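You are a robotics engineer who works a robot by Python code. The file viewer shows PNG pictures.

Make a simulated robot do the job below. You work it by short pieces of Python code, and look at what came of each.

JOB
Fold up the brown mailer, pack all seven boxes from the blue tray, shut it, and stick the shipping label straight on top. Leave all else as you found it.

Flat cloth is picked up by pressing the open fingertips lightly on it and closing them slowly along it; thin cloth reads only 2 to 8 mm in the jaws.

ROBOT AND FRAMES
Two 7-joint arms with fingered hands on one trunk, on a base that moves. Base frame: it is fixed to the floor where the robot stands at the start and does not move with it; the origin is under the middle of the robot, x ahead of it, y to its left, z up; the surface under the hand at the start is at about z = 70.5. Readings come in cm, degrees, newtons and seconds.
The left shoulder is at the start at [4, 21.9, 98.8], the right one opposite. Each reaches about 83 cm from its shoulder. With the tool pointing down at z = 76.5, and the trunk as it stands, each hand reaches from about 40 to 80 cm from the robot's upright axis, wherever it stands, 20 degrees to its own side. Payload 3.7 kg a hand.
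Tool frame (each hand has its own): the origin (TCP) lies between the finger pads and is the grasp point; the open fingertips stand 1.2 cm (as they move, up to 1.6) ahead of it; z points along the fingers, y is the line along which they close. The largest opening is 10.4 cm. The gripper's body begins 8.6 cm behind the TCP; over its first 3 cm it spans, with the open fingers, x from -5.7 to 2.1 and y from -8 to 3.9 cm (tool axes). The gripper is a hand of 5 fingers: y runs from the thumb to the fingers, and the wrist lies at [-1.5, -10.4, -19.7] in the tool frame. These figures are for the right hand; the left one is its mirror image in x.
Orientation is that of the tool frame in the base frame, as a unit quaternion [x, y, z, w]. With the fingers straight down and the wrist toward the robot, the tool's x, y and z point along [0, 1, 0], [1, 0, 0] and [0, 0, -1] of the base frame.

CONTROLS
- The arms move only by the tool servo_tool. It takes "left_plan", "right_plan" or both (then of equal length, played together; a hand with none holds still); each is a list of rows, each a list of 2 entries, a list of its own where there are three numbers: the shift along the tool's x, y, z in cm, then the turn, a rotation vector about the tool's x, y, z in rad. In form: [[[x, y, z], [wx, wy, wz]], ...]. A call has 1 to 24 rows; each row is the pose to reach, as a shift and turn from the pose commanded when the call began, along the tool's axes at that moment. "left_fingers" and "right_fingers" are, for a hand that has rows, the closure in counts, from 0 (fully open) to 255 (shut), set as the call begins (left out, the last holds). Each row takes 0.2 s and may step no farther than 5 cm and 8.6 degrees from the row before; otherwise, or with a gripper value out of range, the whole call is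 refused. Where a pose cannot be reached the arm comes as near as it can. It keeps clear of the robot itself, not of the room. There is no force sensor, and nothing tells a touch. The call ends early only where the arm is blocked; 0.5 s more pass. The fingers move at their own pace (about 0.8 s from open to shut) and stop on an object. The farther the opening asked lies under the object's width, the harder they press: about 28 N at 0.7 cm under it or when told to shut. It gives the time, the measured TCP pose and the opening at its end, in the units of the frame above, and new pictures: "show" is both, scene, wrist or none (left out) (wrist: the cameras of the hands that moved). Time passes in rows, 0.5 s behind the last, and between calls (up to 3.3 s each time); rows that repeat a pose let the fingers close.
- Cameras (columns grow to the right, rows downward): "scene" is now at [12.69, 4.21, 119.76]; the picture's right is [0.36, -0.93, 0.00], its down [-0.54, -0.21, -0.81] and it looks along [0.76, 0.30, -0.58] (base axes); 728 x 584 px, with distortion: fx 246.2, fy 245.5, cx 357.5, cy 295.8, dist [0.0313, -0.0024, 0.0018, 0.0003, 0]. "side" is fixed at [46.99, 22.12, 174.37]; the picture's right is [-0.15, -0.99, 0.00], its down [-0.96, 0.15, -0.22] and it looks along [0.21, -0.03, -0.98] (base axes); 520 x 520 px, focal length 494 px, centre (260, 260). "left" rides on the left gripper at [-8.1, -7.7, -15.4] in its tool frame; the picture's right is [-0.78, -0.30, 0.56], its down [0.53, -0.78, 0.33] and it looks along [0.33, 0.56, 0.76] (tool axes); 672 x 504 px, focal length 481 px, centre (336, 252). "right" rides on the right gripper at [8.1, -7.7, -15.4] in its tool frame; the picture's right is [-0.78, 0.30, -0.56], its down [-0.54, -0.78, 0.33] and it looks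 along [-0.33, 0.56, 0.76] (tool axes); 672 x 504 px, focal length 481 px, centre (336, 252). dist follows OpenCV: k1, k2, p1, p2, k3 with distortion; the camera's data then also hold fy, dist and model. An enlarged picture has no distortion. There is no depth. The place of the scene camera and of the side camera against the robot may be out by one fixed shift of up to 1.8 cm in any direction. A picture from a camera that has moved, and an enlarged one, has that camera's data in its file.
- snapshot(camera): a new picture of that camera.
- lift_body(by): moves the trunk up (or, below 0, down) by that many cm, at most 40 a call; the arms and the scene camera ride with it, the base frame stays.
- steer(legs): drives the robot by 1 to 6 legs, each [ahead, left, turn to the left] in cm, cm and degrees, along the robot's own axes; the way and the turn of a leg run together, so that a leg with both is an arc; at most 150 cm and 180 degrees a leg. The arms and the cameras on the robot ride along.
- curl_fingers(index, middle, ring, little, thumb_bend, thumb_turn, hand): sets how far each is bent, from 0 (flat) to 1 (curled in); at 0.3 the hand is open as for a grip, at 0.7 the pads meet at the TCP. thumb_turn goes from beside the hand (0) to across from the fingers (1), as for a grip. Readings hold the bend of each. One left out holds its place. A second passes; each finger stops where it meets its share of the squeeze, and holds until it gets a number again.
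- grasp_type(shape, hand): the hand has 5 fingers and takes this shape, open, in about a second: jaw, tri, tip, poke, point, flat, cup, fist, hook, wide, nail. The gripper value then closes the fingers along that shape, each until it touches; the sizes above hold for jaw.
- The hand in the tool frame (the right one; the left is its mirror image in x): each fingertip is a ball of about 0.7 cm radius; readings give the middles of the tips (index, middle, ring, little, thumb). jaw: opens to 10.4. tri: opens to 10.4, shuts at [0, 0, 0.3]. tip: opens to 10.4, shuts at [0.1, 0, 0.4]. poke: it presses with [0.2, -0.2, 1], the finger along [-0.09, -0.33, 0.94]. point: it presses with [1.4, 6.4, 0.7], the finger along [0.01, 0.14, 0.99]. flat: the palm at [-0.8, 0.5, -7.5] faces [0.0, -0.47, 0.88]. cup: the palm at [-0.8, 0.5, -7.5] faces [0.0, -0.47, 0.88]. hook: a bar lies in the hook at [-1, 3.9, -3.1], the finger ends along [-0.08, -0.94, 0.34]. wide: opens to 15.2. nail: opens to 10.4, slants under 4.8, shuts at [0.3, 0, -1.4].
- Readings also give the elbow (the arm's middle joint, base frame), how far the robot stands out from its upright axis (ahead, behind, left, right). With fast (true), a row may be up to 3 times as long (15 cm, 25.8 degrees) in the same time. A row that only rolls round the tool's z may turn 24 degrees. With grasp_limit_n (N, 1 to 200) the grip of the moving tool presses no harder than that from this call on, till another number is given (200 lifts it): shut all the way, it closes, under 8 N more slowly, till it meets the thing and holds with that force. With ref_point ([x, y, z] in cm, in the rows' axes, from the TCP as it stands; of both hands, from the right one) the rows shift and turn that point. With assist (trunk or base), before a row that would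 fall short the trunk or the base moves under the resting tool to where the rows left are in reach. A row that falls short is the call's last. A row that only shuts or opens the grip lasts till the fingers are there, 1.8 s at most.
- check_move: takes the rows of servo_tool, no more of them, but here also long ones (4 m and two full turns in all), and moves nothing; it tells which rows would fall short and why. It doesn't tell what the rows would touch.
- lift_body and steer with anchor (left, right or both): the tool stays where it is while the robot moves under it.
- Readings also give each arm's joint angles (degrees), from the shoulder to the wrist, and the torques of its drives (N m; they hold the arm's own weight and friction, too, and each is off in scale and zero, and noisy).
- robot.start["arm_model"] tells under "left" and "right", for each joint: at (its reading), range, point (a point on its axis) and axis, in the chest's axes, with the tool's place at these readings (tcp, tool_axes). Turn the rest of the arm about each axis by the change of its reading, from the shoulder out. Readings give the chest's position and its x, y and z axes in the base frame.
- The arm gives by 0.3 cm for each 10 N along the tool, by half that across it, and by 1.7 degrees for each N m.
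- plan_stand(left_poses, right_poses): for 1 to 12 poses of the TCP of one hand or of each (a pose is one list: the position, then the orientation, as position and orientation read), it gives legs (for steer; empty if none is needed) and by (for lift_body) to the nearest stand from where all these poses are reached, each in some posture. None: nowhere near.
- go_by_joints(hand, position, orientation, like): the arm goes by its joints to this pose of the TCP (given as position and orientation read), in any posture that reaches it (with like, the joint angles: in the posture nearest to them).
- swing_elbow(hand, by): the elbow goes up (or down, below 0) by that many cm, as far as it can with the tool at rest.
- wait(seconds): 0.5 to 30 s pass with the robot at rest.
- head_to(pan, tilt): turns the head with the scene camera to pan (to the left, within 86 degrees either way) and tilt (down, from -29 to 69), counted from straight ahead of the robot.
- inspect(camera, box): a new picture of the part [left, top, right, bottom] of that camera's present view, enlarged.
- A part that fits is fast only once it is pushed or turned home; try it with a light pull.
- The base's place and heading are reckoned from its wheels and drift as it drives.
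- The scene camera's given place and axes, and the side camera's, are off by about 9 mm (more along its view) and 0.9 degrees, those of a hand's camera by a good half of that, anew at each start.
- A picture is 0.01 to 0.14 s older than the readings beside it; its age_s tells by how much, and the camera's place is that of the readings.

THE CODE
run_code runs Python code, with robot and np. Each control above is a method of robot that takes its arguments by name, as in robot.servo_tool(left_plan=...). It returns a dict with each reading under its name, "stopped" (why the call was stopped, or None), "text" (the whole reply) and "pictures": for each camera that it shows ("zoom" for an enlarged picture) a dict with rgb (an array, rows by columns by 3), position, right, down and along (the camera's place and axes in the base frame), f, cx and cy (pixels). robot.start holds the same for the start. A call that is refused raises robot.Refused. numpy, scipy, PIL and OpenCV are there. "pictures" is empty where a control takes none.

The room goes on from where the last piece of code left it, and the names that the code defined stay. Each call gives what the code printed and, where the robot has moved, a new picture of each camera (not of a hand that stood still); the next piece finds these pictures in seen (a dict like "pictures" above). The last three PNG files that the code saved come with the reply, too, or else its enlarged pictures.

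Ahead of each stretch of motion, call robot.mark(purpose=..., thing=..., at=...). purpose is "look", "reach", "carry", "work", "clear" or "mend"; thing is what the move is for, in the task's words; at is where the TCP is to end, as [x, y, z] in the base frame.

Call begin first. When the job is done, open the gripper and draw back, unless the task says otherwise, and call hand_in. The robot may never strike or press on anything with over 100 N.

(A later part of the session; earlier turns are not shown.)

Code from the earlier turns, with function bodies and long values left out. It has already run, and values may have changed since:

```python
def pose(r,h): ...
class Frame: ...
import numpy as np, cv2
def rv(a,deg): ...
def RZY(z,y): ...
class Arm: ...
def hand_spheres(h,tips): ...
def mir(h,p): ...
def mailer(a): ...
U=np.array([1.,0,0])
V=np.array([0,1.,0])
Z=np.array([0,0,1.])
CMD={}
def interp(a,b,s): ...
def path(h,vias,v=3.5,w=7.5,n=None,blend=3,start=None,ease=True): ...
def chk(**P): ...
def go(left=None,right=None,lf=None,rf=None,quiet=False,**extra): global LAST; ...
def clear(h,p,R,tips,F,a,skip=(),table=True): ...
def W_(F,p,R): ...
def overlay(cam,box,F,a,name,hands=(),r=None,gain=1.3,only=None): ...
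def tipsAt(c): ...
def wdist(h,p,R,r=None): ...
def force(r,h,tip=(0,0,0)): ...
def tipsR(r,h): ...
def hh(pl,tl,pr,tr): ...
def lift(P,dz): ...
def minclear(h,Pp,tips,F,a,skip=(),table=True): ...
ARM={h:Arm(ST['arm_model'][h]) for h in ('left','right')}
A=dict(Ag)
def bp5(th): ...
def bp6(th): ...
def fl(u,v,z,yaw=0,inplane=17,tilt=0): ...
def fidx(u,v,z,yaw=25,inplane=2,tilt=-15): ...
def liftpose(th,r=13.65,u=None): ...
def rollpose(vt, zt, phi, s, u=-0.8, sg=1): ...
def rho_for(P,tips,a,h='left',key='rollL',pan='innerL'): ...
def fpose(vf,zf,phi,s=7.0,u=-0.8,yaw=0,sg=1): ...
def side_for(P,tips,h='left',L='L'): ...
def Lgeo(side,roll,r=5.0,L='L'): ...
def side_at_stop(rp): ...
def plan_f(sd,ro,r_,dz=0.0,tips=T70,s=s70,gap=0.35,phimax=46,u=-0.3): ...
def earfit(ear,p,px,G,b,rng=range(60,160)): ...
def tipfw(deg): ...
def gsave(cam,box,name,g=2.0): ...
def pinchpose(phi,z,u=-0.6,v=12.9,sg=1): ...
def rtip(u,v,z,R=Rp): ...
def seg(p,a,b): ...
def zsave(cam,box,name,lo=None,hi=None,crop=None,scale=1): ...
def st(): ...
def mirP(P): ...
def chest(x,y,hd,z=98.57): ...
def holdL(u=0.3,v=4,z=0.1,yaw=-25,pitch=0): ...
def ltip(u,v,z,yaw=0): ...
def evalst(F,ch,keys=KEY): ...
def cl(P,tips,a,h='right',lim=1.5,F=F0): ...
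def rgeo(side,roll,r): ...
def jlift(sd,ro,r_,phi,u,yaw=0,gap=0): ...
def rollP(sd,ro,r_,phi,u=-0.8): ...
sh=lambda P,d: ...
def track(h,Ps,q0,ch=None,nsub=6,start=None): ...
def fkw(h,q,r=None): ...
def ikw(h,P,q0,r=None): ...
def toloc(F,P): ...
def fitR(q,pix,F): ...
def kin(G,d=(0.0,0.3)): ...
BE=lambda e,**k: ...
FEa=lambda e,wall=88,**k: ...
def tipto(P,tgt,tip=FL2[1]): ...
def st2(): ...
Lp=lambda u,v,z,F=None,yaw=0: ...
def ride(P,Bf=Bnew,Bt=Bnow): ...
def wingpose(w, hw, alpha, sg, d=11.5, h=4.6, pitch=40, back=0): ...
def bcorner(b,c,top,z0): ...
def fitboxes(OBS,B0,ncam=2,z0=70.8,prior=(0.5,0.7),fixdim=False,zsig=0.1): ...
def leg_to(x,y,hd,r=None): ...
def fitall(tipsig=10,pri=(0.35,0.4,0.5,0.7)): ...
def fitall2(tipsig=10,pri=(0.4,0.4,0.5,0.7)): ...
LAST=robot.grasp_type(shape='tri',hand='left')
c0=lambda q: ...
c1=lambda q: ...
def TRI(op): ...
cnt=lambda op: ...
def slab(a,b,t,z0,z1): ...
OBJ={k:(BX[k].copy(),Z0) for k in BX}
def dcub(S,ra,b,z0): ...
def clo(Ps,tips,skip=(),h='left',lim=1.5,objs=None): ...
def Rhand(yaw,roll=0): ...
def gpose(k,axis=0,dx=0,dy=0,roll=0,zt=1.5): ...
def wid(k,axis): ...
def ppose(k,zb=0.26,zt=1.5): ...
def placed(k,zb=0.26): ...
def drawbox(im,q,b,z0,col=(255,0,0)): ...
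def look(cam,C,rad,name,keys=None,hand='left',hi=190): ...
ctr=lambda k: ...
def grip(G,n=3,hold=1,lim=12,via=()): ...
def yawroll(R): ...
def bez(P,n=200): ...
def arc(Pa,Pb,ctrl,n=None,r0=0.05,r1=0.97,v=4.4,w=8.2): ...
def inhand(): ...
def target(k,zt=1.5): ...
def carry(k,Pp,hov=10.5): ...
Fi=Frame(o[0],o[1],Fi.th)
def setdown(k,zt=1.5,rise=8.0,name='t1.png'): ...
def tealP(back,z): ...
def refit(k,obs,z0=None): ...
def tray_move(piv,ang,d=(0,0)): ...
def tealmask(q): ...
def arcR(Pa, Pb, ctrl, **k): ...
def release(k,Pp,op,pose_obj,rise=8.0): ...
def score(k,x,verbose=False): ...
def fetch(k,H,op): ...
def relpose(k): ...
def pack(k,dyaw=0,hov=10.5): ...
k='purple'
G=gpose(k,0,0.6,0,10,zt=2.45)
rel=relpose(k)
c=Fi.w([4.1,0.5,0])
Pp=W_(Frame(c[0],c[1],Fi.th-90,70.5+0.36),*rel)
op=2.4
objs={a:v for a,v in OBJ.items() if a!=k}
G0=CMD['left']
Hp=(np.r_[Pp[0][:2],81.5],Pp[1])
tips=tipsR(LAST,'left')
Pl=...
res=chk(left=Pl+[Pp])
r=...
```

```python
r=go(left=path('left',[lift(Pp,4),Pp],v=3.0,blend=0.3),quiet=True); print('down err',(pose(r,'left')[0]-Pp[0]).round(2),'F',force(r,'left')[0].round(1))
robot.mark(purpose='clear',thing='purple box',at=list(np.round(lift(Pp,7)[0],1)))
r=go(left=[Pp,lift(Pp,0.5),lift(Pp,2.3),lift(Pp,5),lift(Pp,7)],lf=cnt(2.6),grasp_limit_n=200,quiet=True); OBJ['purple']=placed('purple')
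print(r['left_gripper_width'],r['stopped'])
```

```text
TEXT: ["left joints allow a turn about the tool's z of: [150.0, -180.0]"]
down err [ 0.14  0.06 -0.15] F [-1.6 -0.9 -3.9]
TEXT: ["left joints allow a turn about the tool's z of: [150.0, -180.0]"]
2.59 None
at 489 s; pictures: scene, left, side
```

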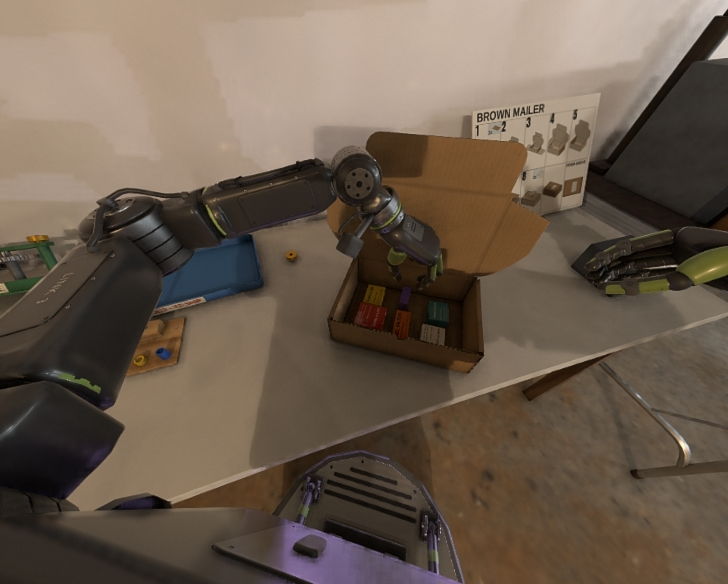

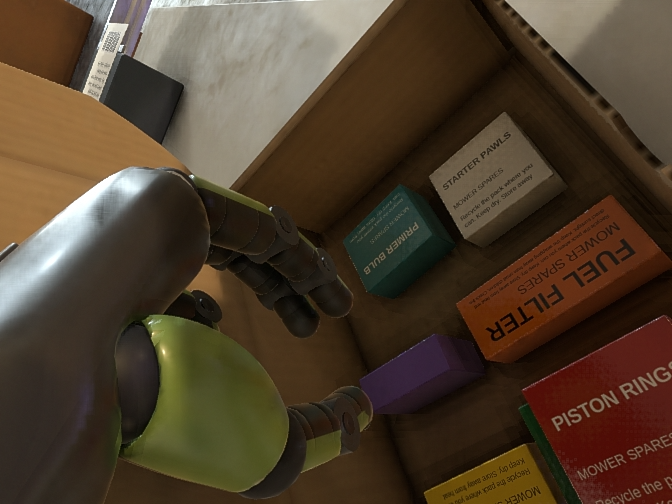

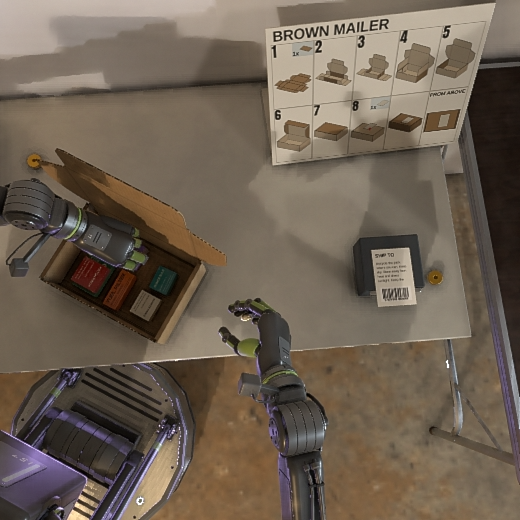

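```python
z1=zsave('side',[262,80,400,170],'b1.png')
z2=zsave('side',[30,130,250,350],'b2.png')
overlay('scene',[310,120,570,390],Fi,A,'b3.png')
```

```text
at 489 s; pictures: b1.png, b2.png, b3.png
```

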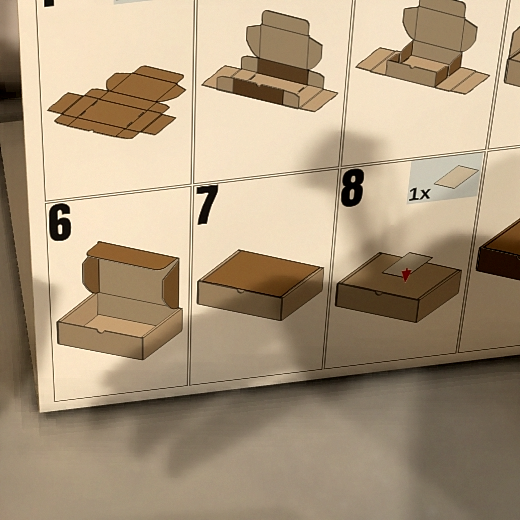

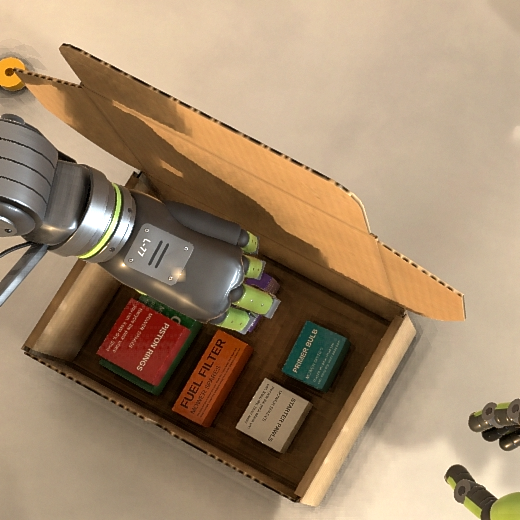

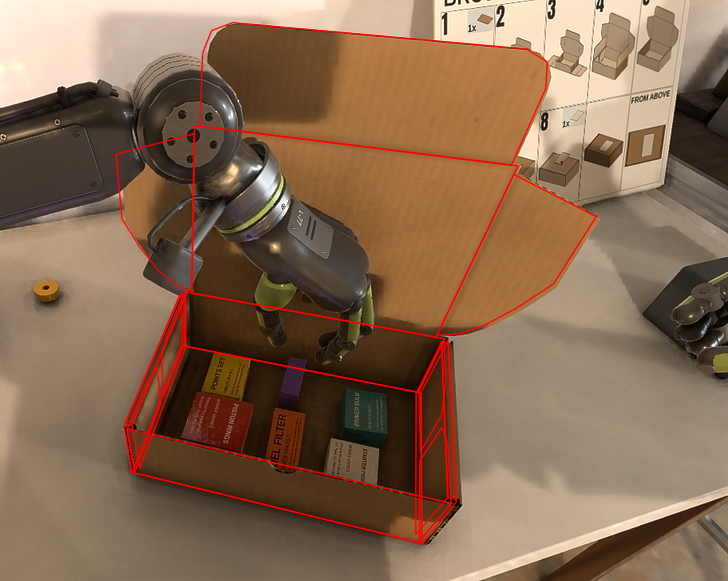

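```python
def AA(alpha,w,tuck=0,wR=None):
    a=dict(A); a['lid']=180-A['back']-alpha; a['wingL']=w; a['wingR']=w if wR is None else wR; a['tuck']=tuck; return a
print(list(mailer(A).keys()))
S_,ra_,na_=hand_spheres('right',tipsAt(255))
for s,r_,n in zip(S_,ra_,na_): print(n,s.round(1),round(float(r_),2),end=' | ')
print()
print(LAST['left_joint angles'],LAST['right_joint angles'],LAST['chest position'],LAST['chest axes'])
print([ (j['range']) for j in robot.start['arm_model']['left']['joints']] if 'joints' in robot.start['arm_model']['left'] else robot.start['arm_model']['left'].keys())
print(Fi.l(np.array([33.79,71.13,70.5])))
TL=TRI(0.2); TR=tipsAt(250)
for d,h,pitch in [(11.5,4.6,40),(10.5,4.8,35),(10.5,4.8,25),(12,5,30),(12,5,45)]:
  for hw in (55,70):
    for al in (50,):
        PL=W_(Fi,*wingpose(92,hw,al,1,d,h,pitch)); PR=W_(Fi,*wingpose(92,hw,al,-1,d,h,pitch))
        out=[clear('left',*PL,TL,Fi,AA(al,92,t)).get('tuck') for t in (60,75,90,105)]
        c=clear('left',*PL,TL,Fi,AA(al,92,0))
        print(d,h,pitch,hw,al,'tuck',out,{a:v for a,v in c.items() if v[0]<1.5},'hh',hh(PL,TL,PR,TR),'wd',round(wdist('left',*PL),1),round(wdist('right',*PR),1))
```

```text
| palm [ 0.5 -0.6 -9.7] 1.54 | palm [  0.4  -1.  -10. ] 1.56 | palm [  0.4  -1.4 -10.2] 1.58 | palm [  0.3  -1.8 -10.4] 1.61 | palm [  0.2  -2.3 -10.6] 1.63 | palm [  0.1  -2.7 -10.9] 1.65 | palm [  0.1  -3.1 -11.1] 1.68 | palm [  0.   -3.5 -11.3] 1.7 | middleP [-1.   2.6 -8.2] 0.95 | middleP [-1.   2.7 -7.7] 0.94 | middleP [-1.   2.8 -7.3] 0.94 | middleP [-1.   2.9 -6.8] 0.93 | middleP [-1.   3.  -6.4] 0.93 | middleP [-1.   3.2 -5.9] 0.93 | middleP [-1.   3.3 -5.4] 0.92 | middleP [-1.   3.4 -5. ] 0.92 | middleP [-1.   3.5 -4.5] 0.91 | middleP [-1.   3.6 -4.1] 0.91 | middleP [-1.   3.7 -3.6] 0.9 | middleM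 [-1.   3.7 -3.6] 0.9 | middleM [-1.1  3.6 -3.2] 0.89 | middleM [-1.1  3.4 -2.8] 0.88 | middleM [-1.1  3.2 -2.4] 0.88 | middleM [-1.1  3.1 -2. ] 0.87 | middleM [-1.1  2.9 -1.6] 0.86 | middleM [-1.1  2.8 -1.3] 0.85 | middle [-1.1  2.8 -1.3] 0.8 | middle [-1.1  2.4 -1. ] 0.78 | middle [-1.1  2.1 -0.7] 0.77 | middle [-1.1  1.7 -0.4] 0.75 | middle [-1.1  1.4 -0.2] 0.73 | middle [-1.1  1.   0.1] 0.72 | middle [-1.1  0.7  0.4] 0.7 | palm [-1.   2.1 -8.5] 1.4 | palm [-1.   1.7 -8.7] 1.42 | palm [-1.   1.2 -8.9] 1.45 | palm [-1.   0.8 -9.1] 1.47 | palm [-1.   0.4 -9.4] 1.49 | palm [-1.  -0.1 -9.6] 1.52 | palm [-1.  -0.5 -9.8] 1.54 | palm [ -1.   -0.9 -10. ] 1.56 | palm [ -1.   -1.3 -10.2] 1.58 | palm [ -1.   -1.8 -10.4] 1.61 | palm [ -1.   -2.2 -10.7] 1.63 | palm [ -1.   -2.6 -10.9] 1.65 | palm [ -1.   -3.1 -11.1] 1.68 | palm [ -1.   -3.5 -11.3] 1.7 | ringP [-2.8  2.3 -8.4] 0.95 | ringP [-2.8  2.4 -8. ] 0.94 | ringP [-2.8  2.5 -7.5] 0.94 | ringP [-2.8  2.6 -7.1] 0.93 | ringP [-2.8  2.8 -6.6] 0.93 | ringP [-2.8  2.9 -6.2] 0.93 | ringP [-2.8  3.  -5.8] 0.92 | ringP [-2.8  3.1 -5.3] 0.92 | ringP [-2.8  3.2 -4.9] 0.91 | ringP [-2.8  3.3 -4.4] 0.91 | ringP [-2.8  3.4 -4. ] 0.9 | ringM [-2.8  3.4 -4. ] 0.9 | ringM [-2.7  3.3 -3.5] 0.89 | ringM [-2.7  3.1 -3.1] 0.88 | ringM [-2.7  3.  -2.6] 0.87 | ringM [-2.7  2.8 -2.2] 0.86 | ringM [-2.7  2.6 -1.7] 0.85 | ring [-2.7  2.6 -1.7] 0.8 | ring [-2.7  2.3 -1.4] 0.78 | ring [-2.7  2.  -1.1] 0.77 | ring [-2.7  1.7 -0.9] 0.75 | ring [-2.7  1.4 -0.6] 0.73 | ring [-2.7  1.1 -0.3] 0.72 | ring [-2.7  0.8  0. ] 0.7 | palm [-2.8  1.8 -8.7] 1.4 | palm [-2.7  1.4 -8.9] 1.42 | palm [-2.7  0.9 -9.1] 1.45 | palm [-2.6  0.5 -9.4] 1.47 | palm [-2.5  0.  -9.6] 1.5 | palm [-2.5 -0.4 -9.8] 1.52 | palm [ -2.4  -0.8 -10. ] 1.55 | palm [ -2.3  -1.3 -10.2] 1.57 |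 palm [ -2.3  -1.7 -10.4] 1.6 | palm [ -2.2  -2.2 -10.6] 1.62 | palm [ -2.2  -2.6 -10.9] 1.65 | palm [ -2.1  -3.1 -11.1] 1.67 | palm [ -2.   -3.5 -11.3] 1.7 | littleP [-4.6  1.7 -8.9] 0.95 | littleP [-4.6  1.8 -8.4] 0.94 | littleP [-4.6  1.9 -7.9] 0.94 | littleP [-4.5  2.1 -7.5] 0.93 | littleP [-4.5  2.2 -7. ] 0.93 | littleP [-4.5  2.3 -6.5] 0.92 | littleP [-4.5  2.4 -6. ] 0.91 | littleP [-4.4  2.5 -5.6] 0.91 | littleP [-4.4  2.6 -5.1] 0.9 | littleM [-4.4  2.6 -5.1] 0.9 | littleM [-4.4  2.5 -4.7] 0.89 | littleM [-4.4  2.5 -4.3] 0.88 | littleM [-4.3  2.4 -3.9] 0.87 | littleM [-4.3  2.3 -3.5] 0.86 | littleM [-4.3  2.2 -3. ] 0.85 | little [-4.3  2.2 -3. ] 0.8 | little [-4.3  2.  -2.7] 0.78 | little [-4.3  1.7 -2.3] 0.76 | little [-4.2  1.5 -1.9] 0.74 | little [-4.2  1.2 -1.6] 0.72 | little [-4.2  1.  -1.2] 0.7 | palm [-4.6  1.2 -9.2] 1.4 | palm [-4.5  0.8 -9.4] 1.43 | palm [-4.3  0.3 -9.6] 1.45 | palm [-4.2 -0.1 -9.8] 1.48 | palm [ -4.   -0.5 -10. ] 1.51 | palm [ -3.9  -0.9 -10.2] 1.54 | palm [ -3.7  -1.4 -10.3] 1.56 | palm [ -3.6  -1.8 -10.5] 1.59 | palm [ -3.4  -2.2 -10.7] 1.62 | palm [ -3.3  -2.6 -10.9] 1.65 | palm [ -3.2  -3.1 -11.1] 1.67 | palm [ -3.   -3.5 -11.3] 1.7 | thumbMC [ 0.3 -1.9 -9.2] 1.6 | thumbMC [ 0.3 -2.  -8.8] 1.56 | thumbMC [ 0.3 -2.1 -8.3] 1.52 | thumbMC [ 0.3 -2.2 -7.9] 1.48 | thumbMC [ 0.2 -2.2 -7.4] 1.44 | thumbMC [ 0.2 -2.3 -7. ] 1.4 | thumbMC [ 0.2 -2.4 -6.5] 1.36 | thumbMC [ 0.2 -2.5 -6.1] 1.32 | thumbMC [ 0.2 -2.6 -5.7] 1.28 | thumbMC [ 0.2 -2.7 -5.2] 1.24 | thumbMC [ 0.2 -2.8 -4.8] 1.2 | thumbP [ 0.2 -2.8 -4.8] 0.95 | thumbP [ 0.1 -2.7 -4.3] 0.94 | thumbP [ 0.1 -2.6 -3.8] 0.93 | thumbP [ 0.1 -2.5 -3.3] 0.93 | thumbP [ 0.1 -2.4 -2.8] 0.92 | thumbP [ 0.1 -2.3 -2.3] 0.91 | thumbP [ 0.1 -2.2 -1.9] 0.9 | thumb [ 0.1 -2.2 -1.9] 0.8 | thumb [ 0.1 -1.9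 -1.5] 0.78 | thumb [ 0.  -1.7 -1.1] 0.77 | thumb [ 0.  -1.5 -0.8] 0.75 | thumb [ 0.  -1.3 -0.4] 0.73 | thumb [ 0.  -1.  -0.1] 0.72 | thumb [ 0.  -0.8  0.3] 0.7 | flange [ -1.5  -6.3 -14.3] 3.6 | flange [ -1.5  -6.6 -14.6] 3.63 | flange [ -1.5  -6.9 -15. ] 3.67 | flange [ -1.5  -7.2 -15.4] 3.7 | flange [ -1.5  -7.4 -15.8] 3.73 | flange [ -1.5  -7.7 -16.1] 3.77 | flange [ -1.5  -8.  -16.5] 3.8 | wrist [ -1.5 -10.4 -19.7] 5.8 | wrist [ -1.5 -10.4 -19.7] 5.8 | heel [ -1.5  -6.2 -14.1] 2.8 | heel [ -1.5  -5.9 -13.7] 2.74 | heel [ -1.5  -5.5 -13.4] 2.67 | heel [ -1.5  -5.2 -13. ] 2.61 | heel [ -1.5  -4.8 -12.7] 2.55 | heel [ -1.5  -4.5 -12.4] 2.49 | heel [ -1.5  -4.2 -12. ] 2.42 | heel [ -1.5  -3.8 -11.6] 2.36 | heel [ -1.5  -3.5 -11.3] 2.3 | cam [  8.8  -8.8 -16.9] 2.6 | cam [  8.8  -8.8 -16.9] 2.6 | bracket [  8.8  -8.8 -16.9] 1.0 | bracket [  8.3  -8.8 -16.9] 1.0 | bracket [  7.8  -8.8 -17. ] 1.0 | bracket [  7.3  -8.8 -17. ] 1.0 | bracket [  6.8  -8.8 -17. ] 1.0 | bracket [  6.3  -8.8 -17. ] 1.0 | bracket [  5.8  -8.8 -17. ] 1.0 | bracket [  5.3  -8.7 -17. ] 1.0 | bracket [  4.9  -8.7 -17.1] 1.0 | bracket [  4.4  -8.7 -17.1] 1.0 | bracket [  3.9  -8.7 -17.1] 1.0 | bracket [  3.4  -8.7 -17.1] 1.0 | bracket [  2.9  -8.7 -17.1] 1.0 | bracket [  2.4  -8.7 -17.2] 1.0 | bracket [  1.9  -8.7 -17.2] 1.0 | bracket [  1.4  -8.7 -17.2] 1.0 | bracket [  0.9  -8.7 -17.2] 1.0 | bracket [  0.5  -8.6 -17.2] 1.0 | bracket [ -0.   -8.6 -17.2] 1.0 | bracket [ -0.5  -8.6 -17.3] 1.0 | bracket [ -1.   -8.6 -17.3] 1.0 | bracket [ -1.5  -8.6 -17.3] 1.0 | 
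[82.6, 31.4, -76.6, 97.6, 94.3, -63.1, -31.5] [44.6, 81.4, -31.7, 115.4, 107.7, -50.7, 46.2] [33.99, 70.68, 98.05] [[0.8181, -0.575, -0.0011], [0.575, 0.8181, 0.0013], [0.0001, -0.0017, 1.0]]
dict_keys(['at', 'range', 'point', 'axis', 'slides', 'tcp', 'tool_axes'])
[-44.27  -1.7    0.  ]
11.5 4.6 40 55 50 tuck [None, None, (2.2, 'thumbMC'), (1.23, 'thumbP')] {'wingL': (-0.58, 'index')} hh (13.2, 'cam', 'cam') wd 24.9 25.3
11.5 4.6 40 70 50 tuck [None, None, (1.73, 'thumbMC'), (0.8, 'thumbP')] {'wingL': (-0.33, 'index'), 'sideL': (1.37, 'little'), 'stripL': (1.37, 'little')} hh (4.2, 'wrist', 'wrist') wd 26.8 27.8
10.5 4.8 35 55 50 tuck [None, None, None, (2.41, 'thumbP')] {'wingL': (-0.54, 'index'), 'sideL': (1.45, 'little'), 'stripL': (1.45, 'little')} hh (14.9, 'cam', 'cam') wd 27.0 27.3
10.5 4.8 35 70 50 tuck [None, None, None, (1.95, 'thumbMC')] {'wingL': (-0.31, 'index'), 'sideL': (-0.01, 'little'), 'stripL': (-0.01, 'little'), 'innerL': (0.3, 'little'), 'earFL': (0.33, 'little'), 'front': (1.34, 'little')} hh (4.8, 'wrist', 'wrist') wd 28.8 29.7
10.5 4.8 25 55 50 tuck [None, None, None, None] {'table': (-1.1, 'wrist'), 'wingL': (-0.46, 'index'), 'sideL': (1.12, 'little'), 'stripL': (1.12, 'little'), 'earFL': (1.47, 'little')} hh (17.0, 'wrist', 'wrist') wd 29.9 30.0
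10.5 4.8 25 70 50 tuck [None, None, None, None] {'table': (-1.0, 'wrist'), 'sideL': (-0.64, 'little'), 'stripL': (-0.61, 'little'), 'earFL': (-0.32, 'little'), 'wingL': (-0.26, 'index'), 'innerL': (-0.04, 'little'), 'front': (0.64, 'palm')} hh (5.9, 'wrist', 'wrist') wd 31.5 32.2
12 5 30 55 50 tuck [None, None, None, (1.51, 'thumbP')] {'wingL': (-0.5, 'index')} hh (16.2, 'wrist', 'wrist') wd 27.0 27.2
12 5 30 70 50 tuck [None, None, None, (1.18, 'thumbP')] {'wingL': (-0.28, 'index'), 'sideL': (0.52, 'little'), 'stripL': (0.52, 'little'), 'innerL': (0.73, 'little'), 'earFL': (0.82, 'little'), 'front': (1.12, 'little')} hh (5.4, 'wrist', 'wrist') wd 28.7 29.6
12 5 45 55 50 tuck [None, None, (1.81, 'thumbMC'), (0.86, 'thumbP')] {'wingL': (-0.62, 'index')} hh (11.4, 'cam', 'cam') wd 23.3 23.9
12 5 45 70 50 tuck [None, None, (1.25, 'thumbMC'), (0.41, 'thumbP')] {'wingL': (-0.35, 'index')} hh (3.4, 'wrist', 'wrist') wd 25.3 26.6
at 489 s; pictures: none, as the robot has not moved
```

```python
print(robot.start['arm_model']['left']['range'],robot.start['arm_model']['right']['range'])
def lidfr(alpha):
    a=np.radians(alpha); e1=np.array([-np.cos(a),0,np.sin(a)]); n=np.array([-np.sin(a),0,-np.cos(a)])
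    H=np.array([8.65+7.9*np.cos(np.radians(A['back'])),0,0.13+7.9*np.sin(np.radians(A['back']))]); return H,e1,n
def Rphi(phi): p=np.radians(phi); return RZY(np.array([np.sin(p),0,-np.cos(p)]),np.array([np.cos(p),0,np.sin(p)]))
def thumbpt(alpha,th,r,off=0,v=0):
    H,e1,n=lidfr(alpha); t=np.radians(th); return H+17.1*e1+r*(e1*np.cos(t)+n*np.sin(t))+(0.83+off)*(e1*np.sin(t)-n*np.cos(t))+v*V
def tuckpose(alpha,th,r,phi,c,off=0,v=0):
    R=Rphi(phi); return thumbpt(alpha,th,r,off,v)-R@tipsAt(c)[4],R
def fgap(P,alpha,c):
    H,e1,n=lidfr(alpha); t=P[0]+tipsAt(c)[:3]@P[1].T; return (-(t-H)@n-0.83).round(2),(17.1-(t-H)@e1).round(1)
for al,th,r_,phi,c in [(50,0,5,-10,60),(50,45,5,-5,60),(50,88,5,0,60),(50,88,5,-10,60),(50,88,5,-10,75),(45,108,4.5,5,100),(30,108,4.5,20,100),(18,108,4.5,25,100),(18,108,4.5,15,100)]:
    P=tuckpose(al,th,r_,phi,c); print(al,th,phi,c,P[0].round(1),fgap(P,al,c),{a:v for a,v in clear('right',*W_(Fi,*P),tipsAt(c),Fi,AA(al,88,th)).items() if v[0]<1.0},round(wdist('right',*W_(Fi,*P)),1))
D_,H_,PT=11,4.8,38
def wseq(sg): return [wingpose(w,hw,al,sg,D_,H_,PT) for w,hw,al in [(2,8,93),(25,32,91),(50,48,88),(75,57,85),(95,60,78),(95,60,62),(89,60,50)]]
BS1=(np.array([10.2,1,6.5]),RZY(np.array([-0.3,-0.7,-0.64]),np.array([0.92,-0.39,0])))
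BS2=(np.array([10.0,0,6.8]),RZY(np.array([0.15,-0.1,-1]),np.array([0,-1,0.])))
seqL=wseq(1)+[wingpose(89,50,55,1,D_,H_,PT,back=5),(np.array([2,22,18.]),wingpose(0,10,85,1)[1])]
seqR=wseq(-1)+[wingpose(89,50,55,-1,D_,H_,PT,back=5),(np.array([-8,-18,27.]),interp(wingpose(89,50,55,-1),(Z,Rphi(-10)),0.6)[1]),tuckpose(50,0,5,-10,60,2),tuckpose(50,88,5,-5,60),tuckpose(30,108,4.5,18,100),tuckpose(18,108,4.5,22,100),(np.array([-9,0,9.]),Rphi(0))]
o0=np.array(LAST['chest position']); Rc0=np.array(LAST['chest axes']).T
for db,dz in [(0,0),(6,0),(0,8),(4,5)]:
    ch=(o0-Rc0[:,0]*db+[0,0,dz],Rc0); print('== back',db,'up',dz)
    for h,seq in (('left',seqL+[BS1]),('left',seqL+[BS2]),('right',seqR)):
        out=track(h,[W_(Fi,*P) for P in seq],LAST[h+'_joint angles'],ch,start=CMD[h])
        for i,(q,e,er) in enumerate(out):
            if h=='left' and seq[-1] is BS2 and i<len(out)-1: continue
            if i in (1,2,3,5): continue
            print(h,i,q.round(0),round(float(e),2),round(float(er),2))
```

```text
[[-66.0, 170.0], [-23.0, 147.0], [-147.0, 147.0], [2.0, 144.0], [-164.0, 164.0], [-115.0, 115.0], [-172.0, 172.0]] [[-66.0, 170.0], [-23.0, 147.0], [-147.0, 147.0], [2.0, 144.0], [-164.0, 164.0], [-115.0, 115.0], [-172.0, 172.0]]
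50 0 -10 60 [ 0.2  0.  24.9] (array([6.  , 5.94, 6.31]), array([2.3, 2.4, 2.2])) {'tuck': (-0.0, 'thumb')} 43.7
50 45 -5 60 [-2.1  0.  22.2] (array([2.83, 2.78, 3.13]), array([2.6, 2.7, 2.5])) {'tuck': (0.0, 'thumb')} 39.3
50 88 0 60 [-1.6  0.  18.9] (array([1.38, 1.33, 1.66]), array([5.1, 5.2, 5. ])) {'tuck': (0.0, 'thumb')} 36.9
50 88 -10 60 [-1.7  0.  18.1] (array([0.2 , 0.14, 0.51]), array([6.3, 6.4, 6.2])) {'tuck': (0.0, 'thumb'), 'lid': (0.14, 'middle')} 39.8
50 88 -10 75 [-2.   0.  18.1] (array([-0.19, -0.25,  0.13]), array([5.8, 5.9, 5.7])) {'lid': (-0.25, 'middle'), 'tuck': (0.0, 'thumb')} 39.6
45 108 5 100 [-1.9  0.  17.1] (array([0.56, 0.52, 0.86]), array([5.7, 5.8, 5.5])) {'tuck': (0.0, 'thumb'), 'lid': (0.52, 'middle')} 34.7
30 108 20 100 [-3.9  0.  13.9] (array([0.56, 0.52, 0.86]), array([5.7, 5.8, 5.5])) {'tuck': (0.0, 'thumb'), 'lid': (0.52, 'middle')} 29.3
18 108 25 100 [-4.6  0.  10.7] (array([-0.11, -0.15,  0.21]), array([6.4, 6.4, 6.2])) {'lid': (-0.15, 'middle'), 'tuck': (0.0, 'thumb'), 'front': (0.4, 'thumb')} 28.2
18 108 15 100 [-4.3  0.  10.1] (array([-1.19, -1.24, -0.85]), array([7.2, 7.2, 7.1])) {'lid': (-0.82, 'middle'), 'tuck': (0.0, 'thumb'), 'front': (0.4, 'thumb')} 29.9
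== back 0 up 0
left 0 [ 67.  62. -55. 106.  86. -49.  65.] 0.0 0.0
left 4 [ 17.  -2. -26. 140. -32. -94.  84.] 2.14 3.34
left 6 [-16.   8. -27. 137. -70. -41. 130.] 0.0 0.0
left 7 [-27.  13. -13. 140. -37. -33. 103.] 9.89 11.23
left 8 [ 20.  67.  -5. 123.  79. -52.  60.] 0.0 0.0
left 9 [ 50.  26. -40.  82.  85. -61.  23.] 0.0 0.0
left 9 [ 68.  21. -58.  78.  90. -72. -49.] 0.0 0.0
right 0 [ 56.  59. -40. 111.  75. -56.  73.] 0.0 0.0
right 4 [ 17.  -6. -31. 140. -42. -95.  85.] 1.34 2.17
right 6 [-12.  11. -37. 136. -78. -53. 134.] 0.0 0.0
right 7 [-26.  15. -25. 140. -56. -42. 113.] 9.73 11.38
right 8 [ -7. 116.  45. 140.  82. -63. 108.] 5.87 8.09
right 9 [-55. 143.  83.  98.  97. -85.  81.] 12.72 19.17
right 10 [-62. 143.  82. 114.  83. -84.  97.] 11.02 17.93
right 11 [-62. 143.  76. 137.  54. -99. 128.] 15.49 25.78
right 12 [ -62.  143.   69.  140.   46. -106.  139.] 19.57 33.67
right 13 [-62. 143.  75. 135.  67. -87. 127.] 13.61 24.75
== back 6 up 0
left 0 [ 68.  52. -52.  90.  86. -53.  56.] 0.0 0.0
left 4 [ 25.   3. -24. 132. -25. -91.  92.] 0.0 0.0
left 6 [ -5.   6. -24. 128. -62. -40. 126.] 0.0 0.0
left 7 [-11.  13. -14. 140. -30. -39.  99.] 1.35 1.55
left 8 [ 37.  60. -20. 110.  78. -54.  55.] 0.0 0.0
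left 9 [ 58.  18. -41.  62.  89. -63.  11.] 0.0 0.0
left 9 [ 73.  12. -55.  55.  90. -75. -62.] 0.0 0.0
right 0 [ 61.  49. -42.  97.  75. -58.  65.] 0.0 0.0
right 4 [ 25.  -1. -27. 131. -34. -93.  91.] 0.0 0.0
right 6 [ -3.   8. -32. 127. -70. -50. 132.] 0.0 0.0
right 7 [-10.  12. -22. 140. -44. -45. 106.] 1.94 2.27
right 8 [108.  65. -73. 138.  70. -84.  98.] 0.0 0.0
right 9 [117.  12. -92.  78.  90. -89.  67.] 0.0 0.0
right 10 [114.  16. -97.  98.  81. -83.  84.] 0.0 0.0
right 11 [ 109.   15. -105.  120.   49.  -90.  111.] 0.0 0.0
right 12 [ 102.   13. -107.  123.   38.  -96.  115.] 0.0 0.0
right 13 [ 104.   16. -101.  119.   63.  -88.  108.] 0.0 0.0
== back 0 up 8
left 0 [ 54.  61. -52. 105.  80. -41.  61.] 0.0 0.0
left 4 [  3.   6. -28. 138. -35. -77.  97.] 0.0 0.0
left 6 [-16.  18. -33. 124. -87. -48. 158.] 0.0 0.0
left 7 [-34.  -0.  -7. 137. -42. -10. 104.] 0.0 0.0
left 8 [ 15.  75. -22. 121.  75. -29.  59.] 0.0 0.0
left 9 [ 45.  25. -45.  75.  89. -53.  12.] 0.0 0.0
left 9 [ 59.  20. -57.  74.  84. -68. -56.] 0.0 0.0
right 0 [ 45.  59. -43. 111.  69. -46.  71.] 0.0 0.0
right 4 [  3.   2. -32. 137. -43. -80.  99.] 0.0 0.0
right 6 [-12.  19. -41. 123. -89. -58. 156.] 0.0 0.0
right 7 [-29.  19. -25. 137. -78. -37. 142.] 0.0 0.0
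right 8 [ 70.  74. -47. 140.  58. -87. 103.] 10.99 18.31
right 9 [113.  17. -95. 100.  85. -85.  84.] 0.0 0.0
right 10 [ 108.   17. -102.  114.   72.  -82.  101.] 0.0 0.0
right 11 [  99.    9. -111.  128.   39. -101.  124.] 0.0 0.0
right 12 [  85.   10. -110.  128.   23. -110.  120.] 0.0 0.0
right 13 [  91.   12. -106.  128.   49.  -95.  121.] 0.0 0.0
== back 4 up 5
left 0 [ 60.  55. -51.  96.  83. -47.  57.] 0.0 0.0
left 4 [ 14.   5. -26. 134. -29. -83.  95.] 0.0 0.0
left 6 [-14.   4. -22. 124. -79. -33. 143.] 0.0 0.0
left 7 [-22.   8. -11. 137. -39. -25. 106.] 0.0 0.0
left 8 [ 28.  66. -23. 114.  78. -41.  55.] 0.0 0.0
left 9 [ 52.  21. -43.  65.  90. -58.   8.] 0.0 0.0
left 9 [ 66.  15. -55.  62.  87. -71. -61.] 0.0 0.0
right 0 [ 53.  53. -43. 102.  73. -51.  66.] 0.0 0.0
right 4 [ 14.   1. -30. 133. -37. -85.  96.] 0.0 0.0
right 6 [-10.  10. -32. 123. -82. -48. 146.] 0.0 0.0
right 7 [-22.   9. -20. 138. -57. -32. 118.] 0.0 0.0
right 8 [ 91.  68. -64. 140.  62. -86. 102.] 4.19 6.94
right 9 [113.  15. -93.  88.  86. -86.  75.] 0.0 0.0
right 10 [109.  17. -99. 105.  75. -82.  92.] 0.0 0.0
right 11 [ 101.   13. -107.  123.   41.  -95.  116.] 0.0 0.0
right 12 [  91.   13. -107.  124.   28. -102.  115.] 0.0 0.0
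right 13 [  95.   15. -103.  122.   54.  -91.  112.] 0.0 0.0
at 489 s; pictures: none, as the robot has not moved
```

```python
D_,H_,PT=11.3,4.9,40
seqL=wseq(1)+[wingpose(89,45,55,1,D_,H_,PT,back=5),(np.array([2,22,18.]),wingpose(0,10,85,1)[1])]
seqR=wseq(-1)+[wingpose(89,45,55,-1,D_,H_,PT,back=5),(np.array([-7,-18,27.]),interp(wingpose(89,50,55,-1),(Z,Rphi(-10)),0.6)[1]),tuckpose(50,0,5,-5,60,2),tuckpose(50,88,5,-5,60),tuckpose(30,108,4.5,18,100),tuckpose(18,108,4.5,22,100),(np.array([-9,0,9.]),Rphi(0))]
BS1=(np.array([10.2,1,6.5]),RZY(np.array([-0.2,-0.7,-0.68]),np.array([0.96,-0.28,0])))
for db,dz in [(9,0),(12,0)]:
    ch=(o0-Rc0[:,0]*db+[0,0,dz],Rc0); print('== back',db,'up',dz)
    for h,seq in (('left',seqL+[BS1]),('left',seqL+[BS2]),('right',seqR)):
        out=track(h,[W_(Fi,*P) for P in seq],LAST[h+'_joint angles'],ch,start=CMD[h])
        for i,(q,e,er) in enumerate(out):
            if h=='left' and seq[-1] is BS2 and i<len(out)-1: continue
            if i in (1,2,3,5): continue
            print(h,i,q.round(0),round(float(e),2),round(float(er),2))
for al in (50,20,0):
    print(al,clear('left',*W_(Fi,*BS1),TRI(0),Fi,AA(al,88,90)),clear('left',*W_(Fi,*BS2),TRI(10),Fi,AA(al,88,90)))
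for P,c in [(tuckpose(50,88,5,-5,60),60),(tuckpose(30,108,4.5,18,100),100),((np.array([-9,0,9.]),Rphi(0)),0)]:
    print(hh(W_(Fi,*BS1),TRI(0),W_(Fi,*P),tipsAt(c)),hh(W_(Fi,*BS2),TRI(10),W_(Fi,*P),tipsAt(c)))
```

```text
== back 9 up 0
left 0 [ 72.  46. -52.  82.  86. -56.  51.] 0.0 0.0
left 4 [ 31.   4. -24. 126. -22. -91.  93.] 0.0 0.0
left 6 [  1.   6. -24. 125. -57. -43. 123.] 0.0 0.0
left 7 [ -3.  19. -13. 138. -19. -42.  94.] 0.0 0.0
left 8 [ 43.  56. -25. 103.  78. -54.  52.] 0.0 0.0
left 9 [ 60.  18. -43.  60.  82. -58.  17.] 0.0 0.0
left 9 [ 76.   6. -52.  39.  90. -77. -71.] 0.0 0.0
right 0 [ 65.  45. -43.  88.  75. -60.  60.] 0.0 0.0
right 4 [ 30.  -0. -27. 125. -30. -93.  92.] 0.0 0.0
right 6 [  3.   7. -31. 124. -65. -52. 128.] 0.0 0.0
right 7 [ -2.  16. -20. 140. -31. -48.  99.] 0.0 0.0
right 8 [104.  61. -73. 131.  66. -82.  94.] 0.0 0.0
right 9 [116.  11. -91.  74.  84. -87.  65.] 0.0 0.0
right 10 [111.  15. -96.  91.  79. -83.  79.] 0.0 0.0
right 11 [ 106.   16. -102.  115.   46.  -89.  105.] 0.0 0.0
right 12 [  98.   16. -103.  118.   35.  -94.  108.] 0.0 0.0
right 13 [101.  17. -99. 114.  61. -87. 102.] 0.0 0.0
== back 12 up 0
left 0 [ 73.  41. -51.  72.  86. -57.  46.] 0.0 0.0
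left 4 [ 34.   6. -25. 119. -19. -88.  96.] 0.0 0.0
left 6 [  5.   6. -23. 119. -55. -42. 123.] 0.0 0.0
left 7 [  3.  18. -13. 133. -17. -42.  94.] 0.0 0.0
left 8 [ 49.  52. -29.  96.  79. -55.  48.] 0.0 0.0
left 9 [ 65.  12. -42.  46.  86. -58.   8.] 0.0 0.0
left 9 [ 87.  -8. -44.   6.  86. -77. -91.] 2.37 4.4
right 0 [ 68.  40. -44.  79.  75. -60.  55.] 0.0 0.0
right 4 [ 34.   2. -27. 119. -27. -91.  96.] 0.0 0.0
right 6 [  7.   6. -29. 119. -63. -51. 128.] 0.0 0.0
right 7 [  3.  16. -19. 134. -29. -47.  99.] 0.0 0.0
right 8 [101.  59. -72. 125.  64. -80.  91.] 0.0 0.0
right 9 [113.   8. -90.  65.  82. -86.  59.] 0.0 0.0
right 10 [108.  13. -94.  84.  77. -82.  73.] 0.0 0.0
right 11 [102.  17. -99. 109.  44. -87.  99.] 0.0 0.0
right 12 [ 94.  17. -99. 112.  32. -91. 101.] 0.0 0.0
right 13 [ 98.  17. -97. 108.  59. -86.  95.] 0.0 0.0
50 {'lid': (-0.98, 'thumbP'), 'back': (-0.85, 'thumb'), 'wingL': (-0.17, 'flange'), 'stripL': (2.38, 'palm'), 'innerL': (2.38, 'palm'), 'earBL': (2.48, 'palm'), 'sideL': (2.48, 'palm')} {'lid': (-1.91, 'cam'), 'tuck': (-1.78, 'cam'), 'back': (-0.82, 'index'), 'wingL': (-0.73, 'cam')}
20 {'lid': (-1.01, 'thumbP'), 'back': (-0.85, 'thumb'), 'wingL': (2.1, 'palm'), 'stripL': (2.38, 'palm'), 'innerL': (2.38, 'palm'), 'earBL': (2.48, 'palm'), 'sideL': (2.48, 'palm')} {'back': (-0.82, 'index'), 'lid': (-0.72, 'index')}
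0 {'lid': (-0.89, 'thumbP'), 'back': (-0.85, 'thumb'), 'wingL': (2.19, 'palm'), 'stripL': (2.38, 'palm'), 'innerL': (2.38, 'palm'), 'earBL': (2.48, 'palm'), 'sideL': (2.48, 'palm')} {'back': (-0.82, 'index'), 'lid': (-0.65, 'index')}
(5.3, 'cam', 'indexP') (3.1, 'palm', 'index')
(7.5, 'cam', 'indexP') (5.2, 'palm', 'middleM')
(10.3, 'thumbP', 'index') (8.0, 'cam', 'palm')
at 489 s; pictures: none, as the robot has not moved
```

```python
from scipy.spatial.transform import Rotation as Rot
ch9=(o0-Rc0[:,0]*9,Rc0)
nb=np.array([np.sin(np.radians(A['back'])),0,-np.cos(np.radians(A['back']))]); pb=np.array([8.65,0,0.13])
SL,raL,naL=hand_spheres('left',TRI(0)); naL=np.array(naL)
Rw=wingpose(89,60,50,1,D_,H_,PT)[1]
cands=[]
for az in (0,10,20,30,40):       # pointing toward the robot from -v
  for el in (15,25,35,45):
    for ro in (-60,-30,0,30,60,90):
        z=np.array([-np.sin(np.radians(az))*np.cos(np.radians(el)),-np.cos(np.radians(az))*np.cos(np.radians(el)),-np.sin(np.radians(el))])
        R=RZY(z,U-z*(z@U)); R=R@rv([0,0,1],ro)
        S=SL@R.T; low=S[:,2]<2.5; dd=S@nb-raL; j=np.where(low,dd,99).argmin()
        tgt=pb+np.array([np.cos(np.radians(A['back'])),0,np.sin(np.radians(A['back']))])*5.8+V*1+nb*(0.13+raL[j]); P=(tgt-S[j],R)
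        c=clear('left',*W_(Fi,*P),TRI(0),Fi,AA(50,88,90)); c={a:v for a,v in c.items() if a!='back'}; m=min(c.items(),key=lambda t:t[1][0])
        if m[1][0]<0.7: continue
        q,e,er=track('left',[W_(Fi,*P)],[60,18,-43,60,82,-58,17],ch9)[0]
        print(az,el,ro,naL[j],SL[j].round(1),P[0].round(1),m,hh(W_(Fi,*P),TRI(0),W_(Fi,*tuckpose(50,88,5,-5,60)),tipsAt(60)),q.round(0),round(float(e),1),round(np.degrees(Rot.from_matrix(Rw.T@R).magnitude())))
```

```text
30 35 60 index [-1.   0.7  0.4] [10.3  1.8  5.1] ('lid', (1.01, 'index')) (11.1, 'indexP', 'index') [ 64.   6. -25.  23. 107. -85. -57.] 4.3 110
40 15 0 thumbP [-0.1 -2.1 -1.9] [10.4 -1.6  4.9] ('table', (0.93, 'littleP')) (12.1, 'thumbMC', 'index') [ 73.  -1. -32.   6. 103. -82. -11.] 3.7 106
40 25 0 thumbP [-0.1 -2.1 -1.9] [10.6 -1.3  4.4] ('lid', (0.86, 'thumbMC')) (10.1, 'cam', 'indexM') [ 76.  -1. -38.   6.  97. -78.  -6.] 2.5 104
40 25 30 thumbP [-0.1 -2.1 -1.9] [10.4 -1.7  5.4] ('lid', (0.99, 'thumbMC')) (11.8, 'thumbMC', 'index') [ 73.  -1. -29.   6. 105. -83. -36.] 4.2 107
40 35 60 index [-1.   0.7  0.4] [10.3  1.8  5.1] ('lid', (1.12, 'index')) (11.5, 'indexM', 'index') [ 66.   6. -29.  23. 107. -88. -52.] 5.8 116
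40 45 60 index [-1.   0.7  0.4] [10.3  1.9  5.3] ('lid', (0.81, 'thumbMC')) (11.1, 'indexP', 'index') [ 70.   6. -34.  23. 102. -85. -51.] 4.1 117
at 489 s; pictures: none, as the robot has not moved
```

```python
rng=np.random.default_rng(0)
eb=np.array([np.cos(np.radians(A['back'])),0,np.sin(np.radians(A['back']))])
shl=o0+Rc0@ARM['left'].pt[1]-Rc0[:,0]*9
res_=[]
A50=AA(50,88,90)
for op_ in (0,10.4):
  SL,raL,naL=hand_spheres('left',TRI(op_)); naL=np.array(naL)
  tipidx=[i for i,n in enumerate(naL) if n in('index','middle','thumb')]
  for vc in (3,5,7):
    cnt_=0
    for it in range(1500):
        yaw=rng.uniform(-130,20); R=rv(U,rng.uniform(-75,0))@rv(V,rng.uniform(-35,25))@Rhand(yaw)
        S=SL@R.T
        ids=[i for i in tipidx if (op_==0 or naL[i]!='thumb') and SL[i,2]>0]
        j=ids[np.argmin(S[ids]@nb)]
        tgt=pb+eb*6.0+V*vc+nb*(0.13+raL[j]); P=(tgt-S[j],R); Pw=W_(Fi,*P)
        wd=np.linalg.norm(Pw[0]+Pw[1]@mir('left',[-1.5,-10.4,-19.7])-shl)
        if wd>54: continue
        c=clear('left',*Pw,TRI(op_),Fi,A50)
        if c['back'][0]<-0.05: continue
        m=min(((a,v) for a,v in c.items() if a!='back'),key=lambda t:t[1][0])
        if m[1][0]<0.6: continue
        h_=hh(Pw,TRI(op_),W_(Fi,*tuckpose(50,88,5,-5,60,v=vc-2)),tipsAt(60))
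        res_.append((op_,vc,round(wd,1),m,h_,round(np.degrees(Rot.from_matrix(Rw.T@R).magnitude())),naL[j],P))
for op_ in (0,10.4):
    for vc in (3,5,7):
        L=[x for x in res_ if x[0]==op_ and x[1]==vc and x[4][0]>2]; L.sort(key=lambda x:x[5]-20*min(x[3][1][0],1.2)); print(op_,vc,len(L))
        for x in L[:3]: print('   ',x[2:7],x[7][0].round(1),'y',x[7][1][:,1].round(2),'z',x[7][1][:,2].round(2))
```

```text
0 3 0
0 5 0
0 7 0
10.4 3 0
10.4 5 0
10.4 7 0
at 489 s; pictures: none, as the robot has not moved
```

```python
print(Fi.l(shl), Fi.l(shl+Rc0[:,0]*9), np.linalg.norm(ARM['left'].pt[3]-ARM['left'].pt[1]),np.linalg.norm(ARM['left'].pt[5]-ARM['left'].pt[3]))
res_=[]
for op_ in (0,10.4):
  SL,raL,naL=hand_spheres('left',TRI(op_)); naL=np.array(naL)
  for vc in (3,5,7,9):
    for it in range(1200):
        yaw=rng.uniform(-130,20); R=rv(U,rng.uniform(-75,0))@rv(V,rng.uniform(-35,35))@Rhand(yaw)
        S=SL@R.T
        ids=[i for i,n in enumerate(naL) if n in('index','middle') or (op_==0 and n in('thumb','thumbP'))]
        j=ids[np.argmin(S[ids]@nb-raL[ids])]
        tgt=pb+eb*6.3+V*vc+nb*(0.13+raL[j]); P=(tgt-S[j],R); Pw=W_(Fi,*P)
        wd=np.linalg.norm(Pw[0]+Pw[1]@mir('left',[-1.5,-10.4,-19.7])-shl)
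        c=clear('left',*Pw,TRI(op_),Fi,A50)
        if c['back'][0]<-0.05: continue
        m=min(((a,v) for a,v in c.items() if a!='back'),key=lambda t:t[1][0])
        if m[1][0]<0.3: continue
        h_=hh(Pw,TRI(op_),W_(Fi,*tuckpose(50,88,5,-5,60,v=vc-2)),tipsAt(60))
        res_.append((op_,vc,round(wd,1),m,h_,round(np.degrees(Rot.from_matrix(Rw.T@R).magnitude())),naL[j],P))
for op_ in (0,10.4):
    for vc in (3,5,7,9):
        L=[x for x in res_ if x[0]==op_ and x[1]==vc and x[4][0]>2]; L.sort(key=lambda x:x[2]); print(op_,vc,len(L))
        for x in L[:3]: print('   ',x[2:7],x[7][0].round(1),'y',x[7][1][:,1].round(2),'z',x[7][1][:,2].round(2))
```

```text
[-49.66  19.71  27.66] [-40.67  19.99  27.65] 31.7869297038893 29.346074694923
0 3 135
    (np.float64(60.0), ('lid', (0.3, 'thumbP')), (5.9, 'cam', 'middleP'), 98, np.str_('thumbP')) [11.  2.  4.] y [ 0.87 -0.03 -0.49] z [-0.42 -0.54 -0.73]
    (np.float64(60.1), ('lid', (0.33, 'thumbP')), (7.0, 'cam', 'middleP'), 97, np.str_('thumbP')) [11.   1.9  4. ] y [ 0.85 -0.01 -0.52] z [-0.42 -0.6  -0.68]
    (np.float64(60.7), ('lid', (0.31, 'thumbP')), (5.2, 'wrist', 'indexP'), 101, np.str_('thumbP')) [10.9  2.4  3.8] y [ 0.85  0.09 -0.52] z [-0.44 -0.43 -0.79]
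0 5 159
    (np.float64(59.5), ('lid', (0.3, 'thumbP')), (6.7, 'cam', 'indexP'), 96, np.str_('thumbP')) [11.   3.9  4. ] y [ 0.86 -0.01 -0.5 ] z [-0.4  -0.61 -0.68]
    (np.float64(60.9), ('lid', (0.37, 'thumbMC')), (9.4, 'cam', 'indexP'), 96, np.str_('thumbP')) [10.9  3.1  4.5] y [ 0.87 -0.24 -0.43] z [-0.45 -0.76 -0.48]
    (np.float64(61.1), ('lid', (0.47, 'thumbMC')), (9.1, 'cam', 'indexP'), 98, np.str_('thumbP')) [10.8  3.4  4.2] y [ 0.83 -0.15 -0.53] z [-0.46 -0.71 -0.53]
0 7 127
    (np.float64(59.4), ('lid', (0.31, 'thumbP')), (7.0, 'cam', 'indexP'), 95, np.str_('thumbP')) [11.   5.8  4.1] y [ 0.87 -0.04 -0.49] z [-0.4  -0.64 -0.65]
    (np.float64(59.7), ('lid', (0.32, 'thumbMC')), (7.7, 'cam', 'indexP'), 94, np.str_('thumbP')) [11.   5.6  4.2] y [ 0.87 -0.08 -0.49] z [-0.4  -0.69 -0.6 ]
    (np.float64(60.8), ('lid', (0.32, 'thumbP')), (3.6, 'wrist', 'indexP'), 105, np.str_('thumbP')) [10.9  6.8  3.7] y [ 0.85  0.12 -0.51] z [-0.46 -0.29 -0.84]
0 9 137
    (np.float64(60.3), ('lid', (0.3, 'thumbP')), (4.4, 'cam', 'indexP'), 100, np.str_('thumbP')) [11.   7.6  4.2] y [ 0.9  -0.27 -0.34] z [-0.44 -0.5  -0.75]
    (np.float64(60.5), ('lid', (0.37, 'thumbP')), (7.2, 'cam', 'indexP'), 98, np.str_('thumbP')) [10.9  7.8  4. ] y [ 0.86 -0.08 -0.51] z [-0.45 -0.6  -0.66]
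    (np.float64(60.7), ('lid', (0.3, 'thumbP')), (4.0, 'cam', 'indexP'), 102, np.str_('thumbP')) [11.   7.2  4.4] y [ 0.88 -0.41 -0.22] z [-0.42 -0.5  -0.75]
10.4 3 37
    (np.float64(66.5), ('sideL', (0.31, 'thumb')), (10.3, 'indexP', 'index'), 135, np.str_('index')) [9.5 8.9 5.3] y [ 0.21 -0.96  0.17] z [-0.39 -0.24 -0.89]
    (np.float64(67.5), ('lid', (0.46, 'index')), (9.8, 'palm', 'index'), 143, np.str_('index')) [9.7 9.  6.5] y [ 0.17 -0.98 -0.04] z [-0.43 -0.04 -0.9 ]
    (np.float64(67.6), ('lid', (0.39, 'index')), (9.7, 'indexP', 'index'), 144, np.str_('index')) [10.3  9.   6.1] y [ 0.09 -0.99  0.05] z [-0.36 -0.08 -0.93]
10.4 5 65
    (np.float64(60.6), ('lid', (0.32, 'index')), (9.3, 'palm', 'index'), 122, np.str_('index')) [ 7.3 10.4  6.3] y [ 0.57 -0.82 -0.02] z [-0.41 -0.27 -0.87]
    (np.float64(61.6), ('lid', (0.34, 'index')), (10.2, 'indexP', 'index'), 119, np.str_('index')) [ 7.6 10.5  5.3] y [ 0.52 -0.84  0.15] z [-0.38 -0.39 -0.84]
    (np.float64(62.6), ('sideL', (0.45, 'thumb')), (10.6, 'indexP', 'index'), 120, np.str_('index')) [ 6.8 10.2  6.8] y [ 0.62 -0.77 -0.13] z [-0.57 -0.34 -0.75]
10.4 7 78
    (np.float64(58.2), ('lid', (0.38, 'index')), (3.5, 'cam', 'palm'), 117, np.str_('index')) [ 5.7 11.   8.3] y [ 0.77 -0.53 -0.35] z [-0.52 -0.21 -0.83]
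    (np.float64(58.8), ('lid', (0.39, 'index')), (3.6, 'cam', 'palm'), 120, np.str_('index')) [ 6.  11.2  8.3] y [ 0.75 -0.57 -0.35] z [-0.52 -0.17 -0.84]
    (np.float64(59.3), ('lid', (0.43, 'index')), (3.3, 'cam', 'palm'), 121, np.str_('index')) [ 5.9 11.   8.7] y [ 0.74 -0.53 -0.4 ] z [-0.55 -0.15 -0.82]
10.4 9 102
    (np.float64(55.9), ('lid', (0.33, 'index')), (6.7, 'cam', 'palm'), 103, np.str_('index')) [ 5.  12.4  7.5] y [ 0.86 -0.43 -0.25] z [-0.46 -0.5  -0.73]
    (np.float64(56.6), ('lid', (0.44, 'index')), (8.7, 'thumbMC', 'index'), 101, np.str_('index')) [ 4.9 12.   7.9] y [ 0.86 -0.37 -0.35] z [-0.5  -0.63 -0.59]
    (np.float64(56.7), ('lid', (0.36, 'index')), (3.2, 'cam', 'palm'), 111, np.str_('index')) [ 5.2 12.2  8.6] y [ 0.84 -0.38 -0.4 ] z [-0.52 -0.32 -0.8 ]
at 489 s; pictures: none, as the robot has not moved
```

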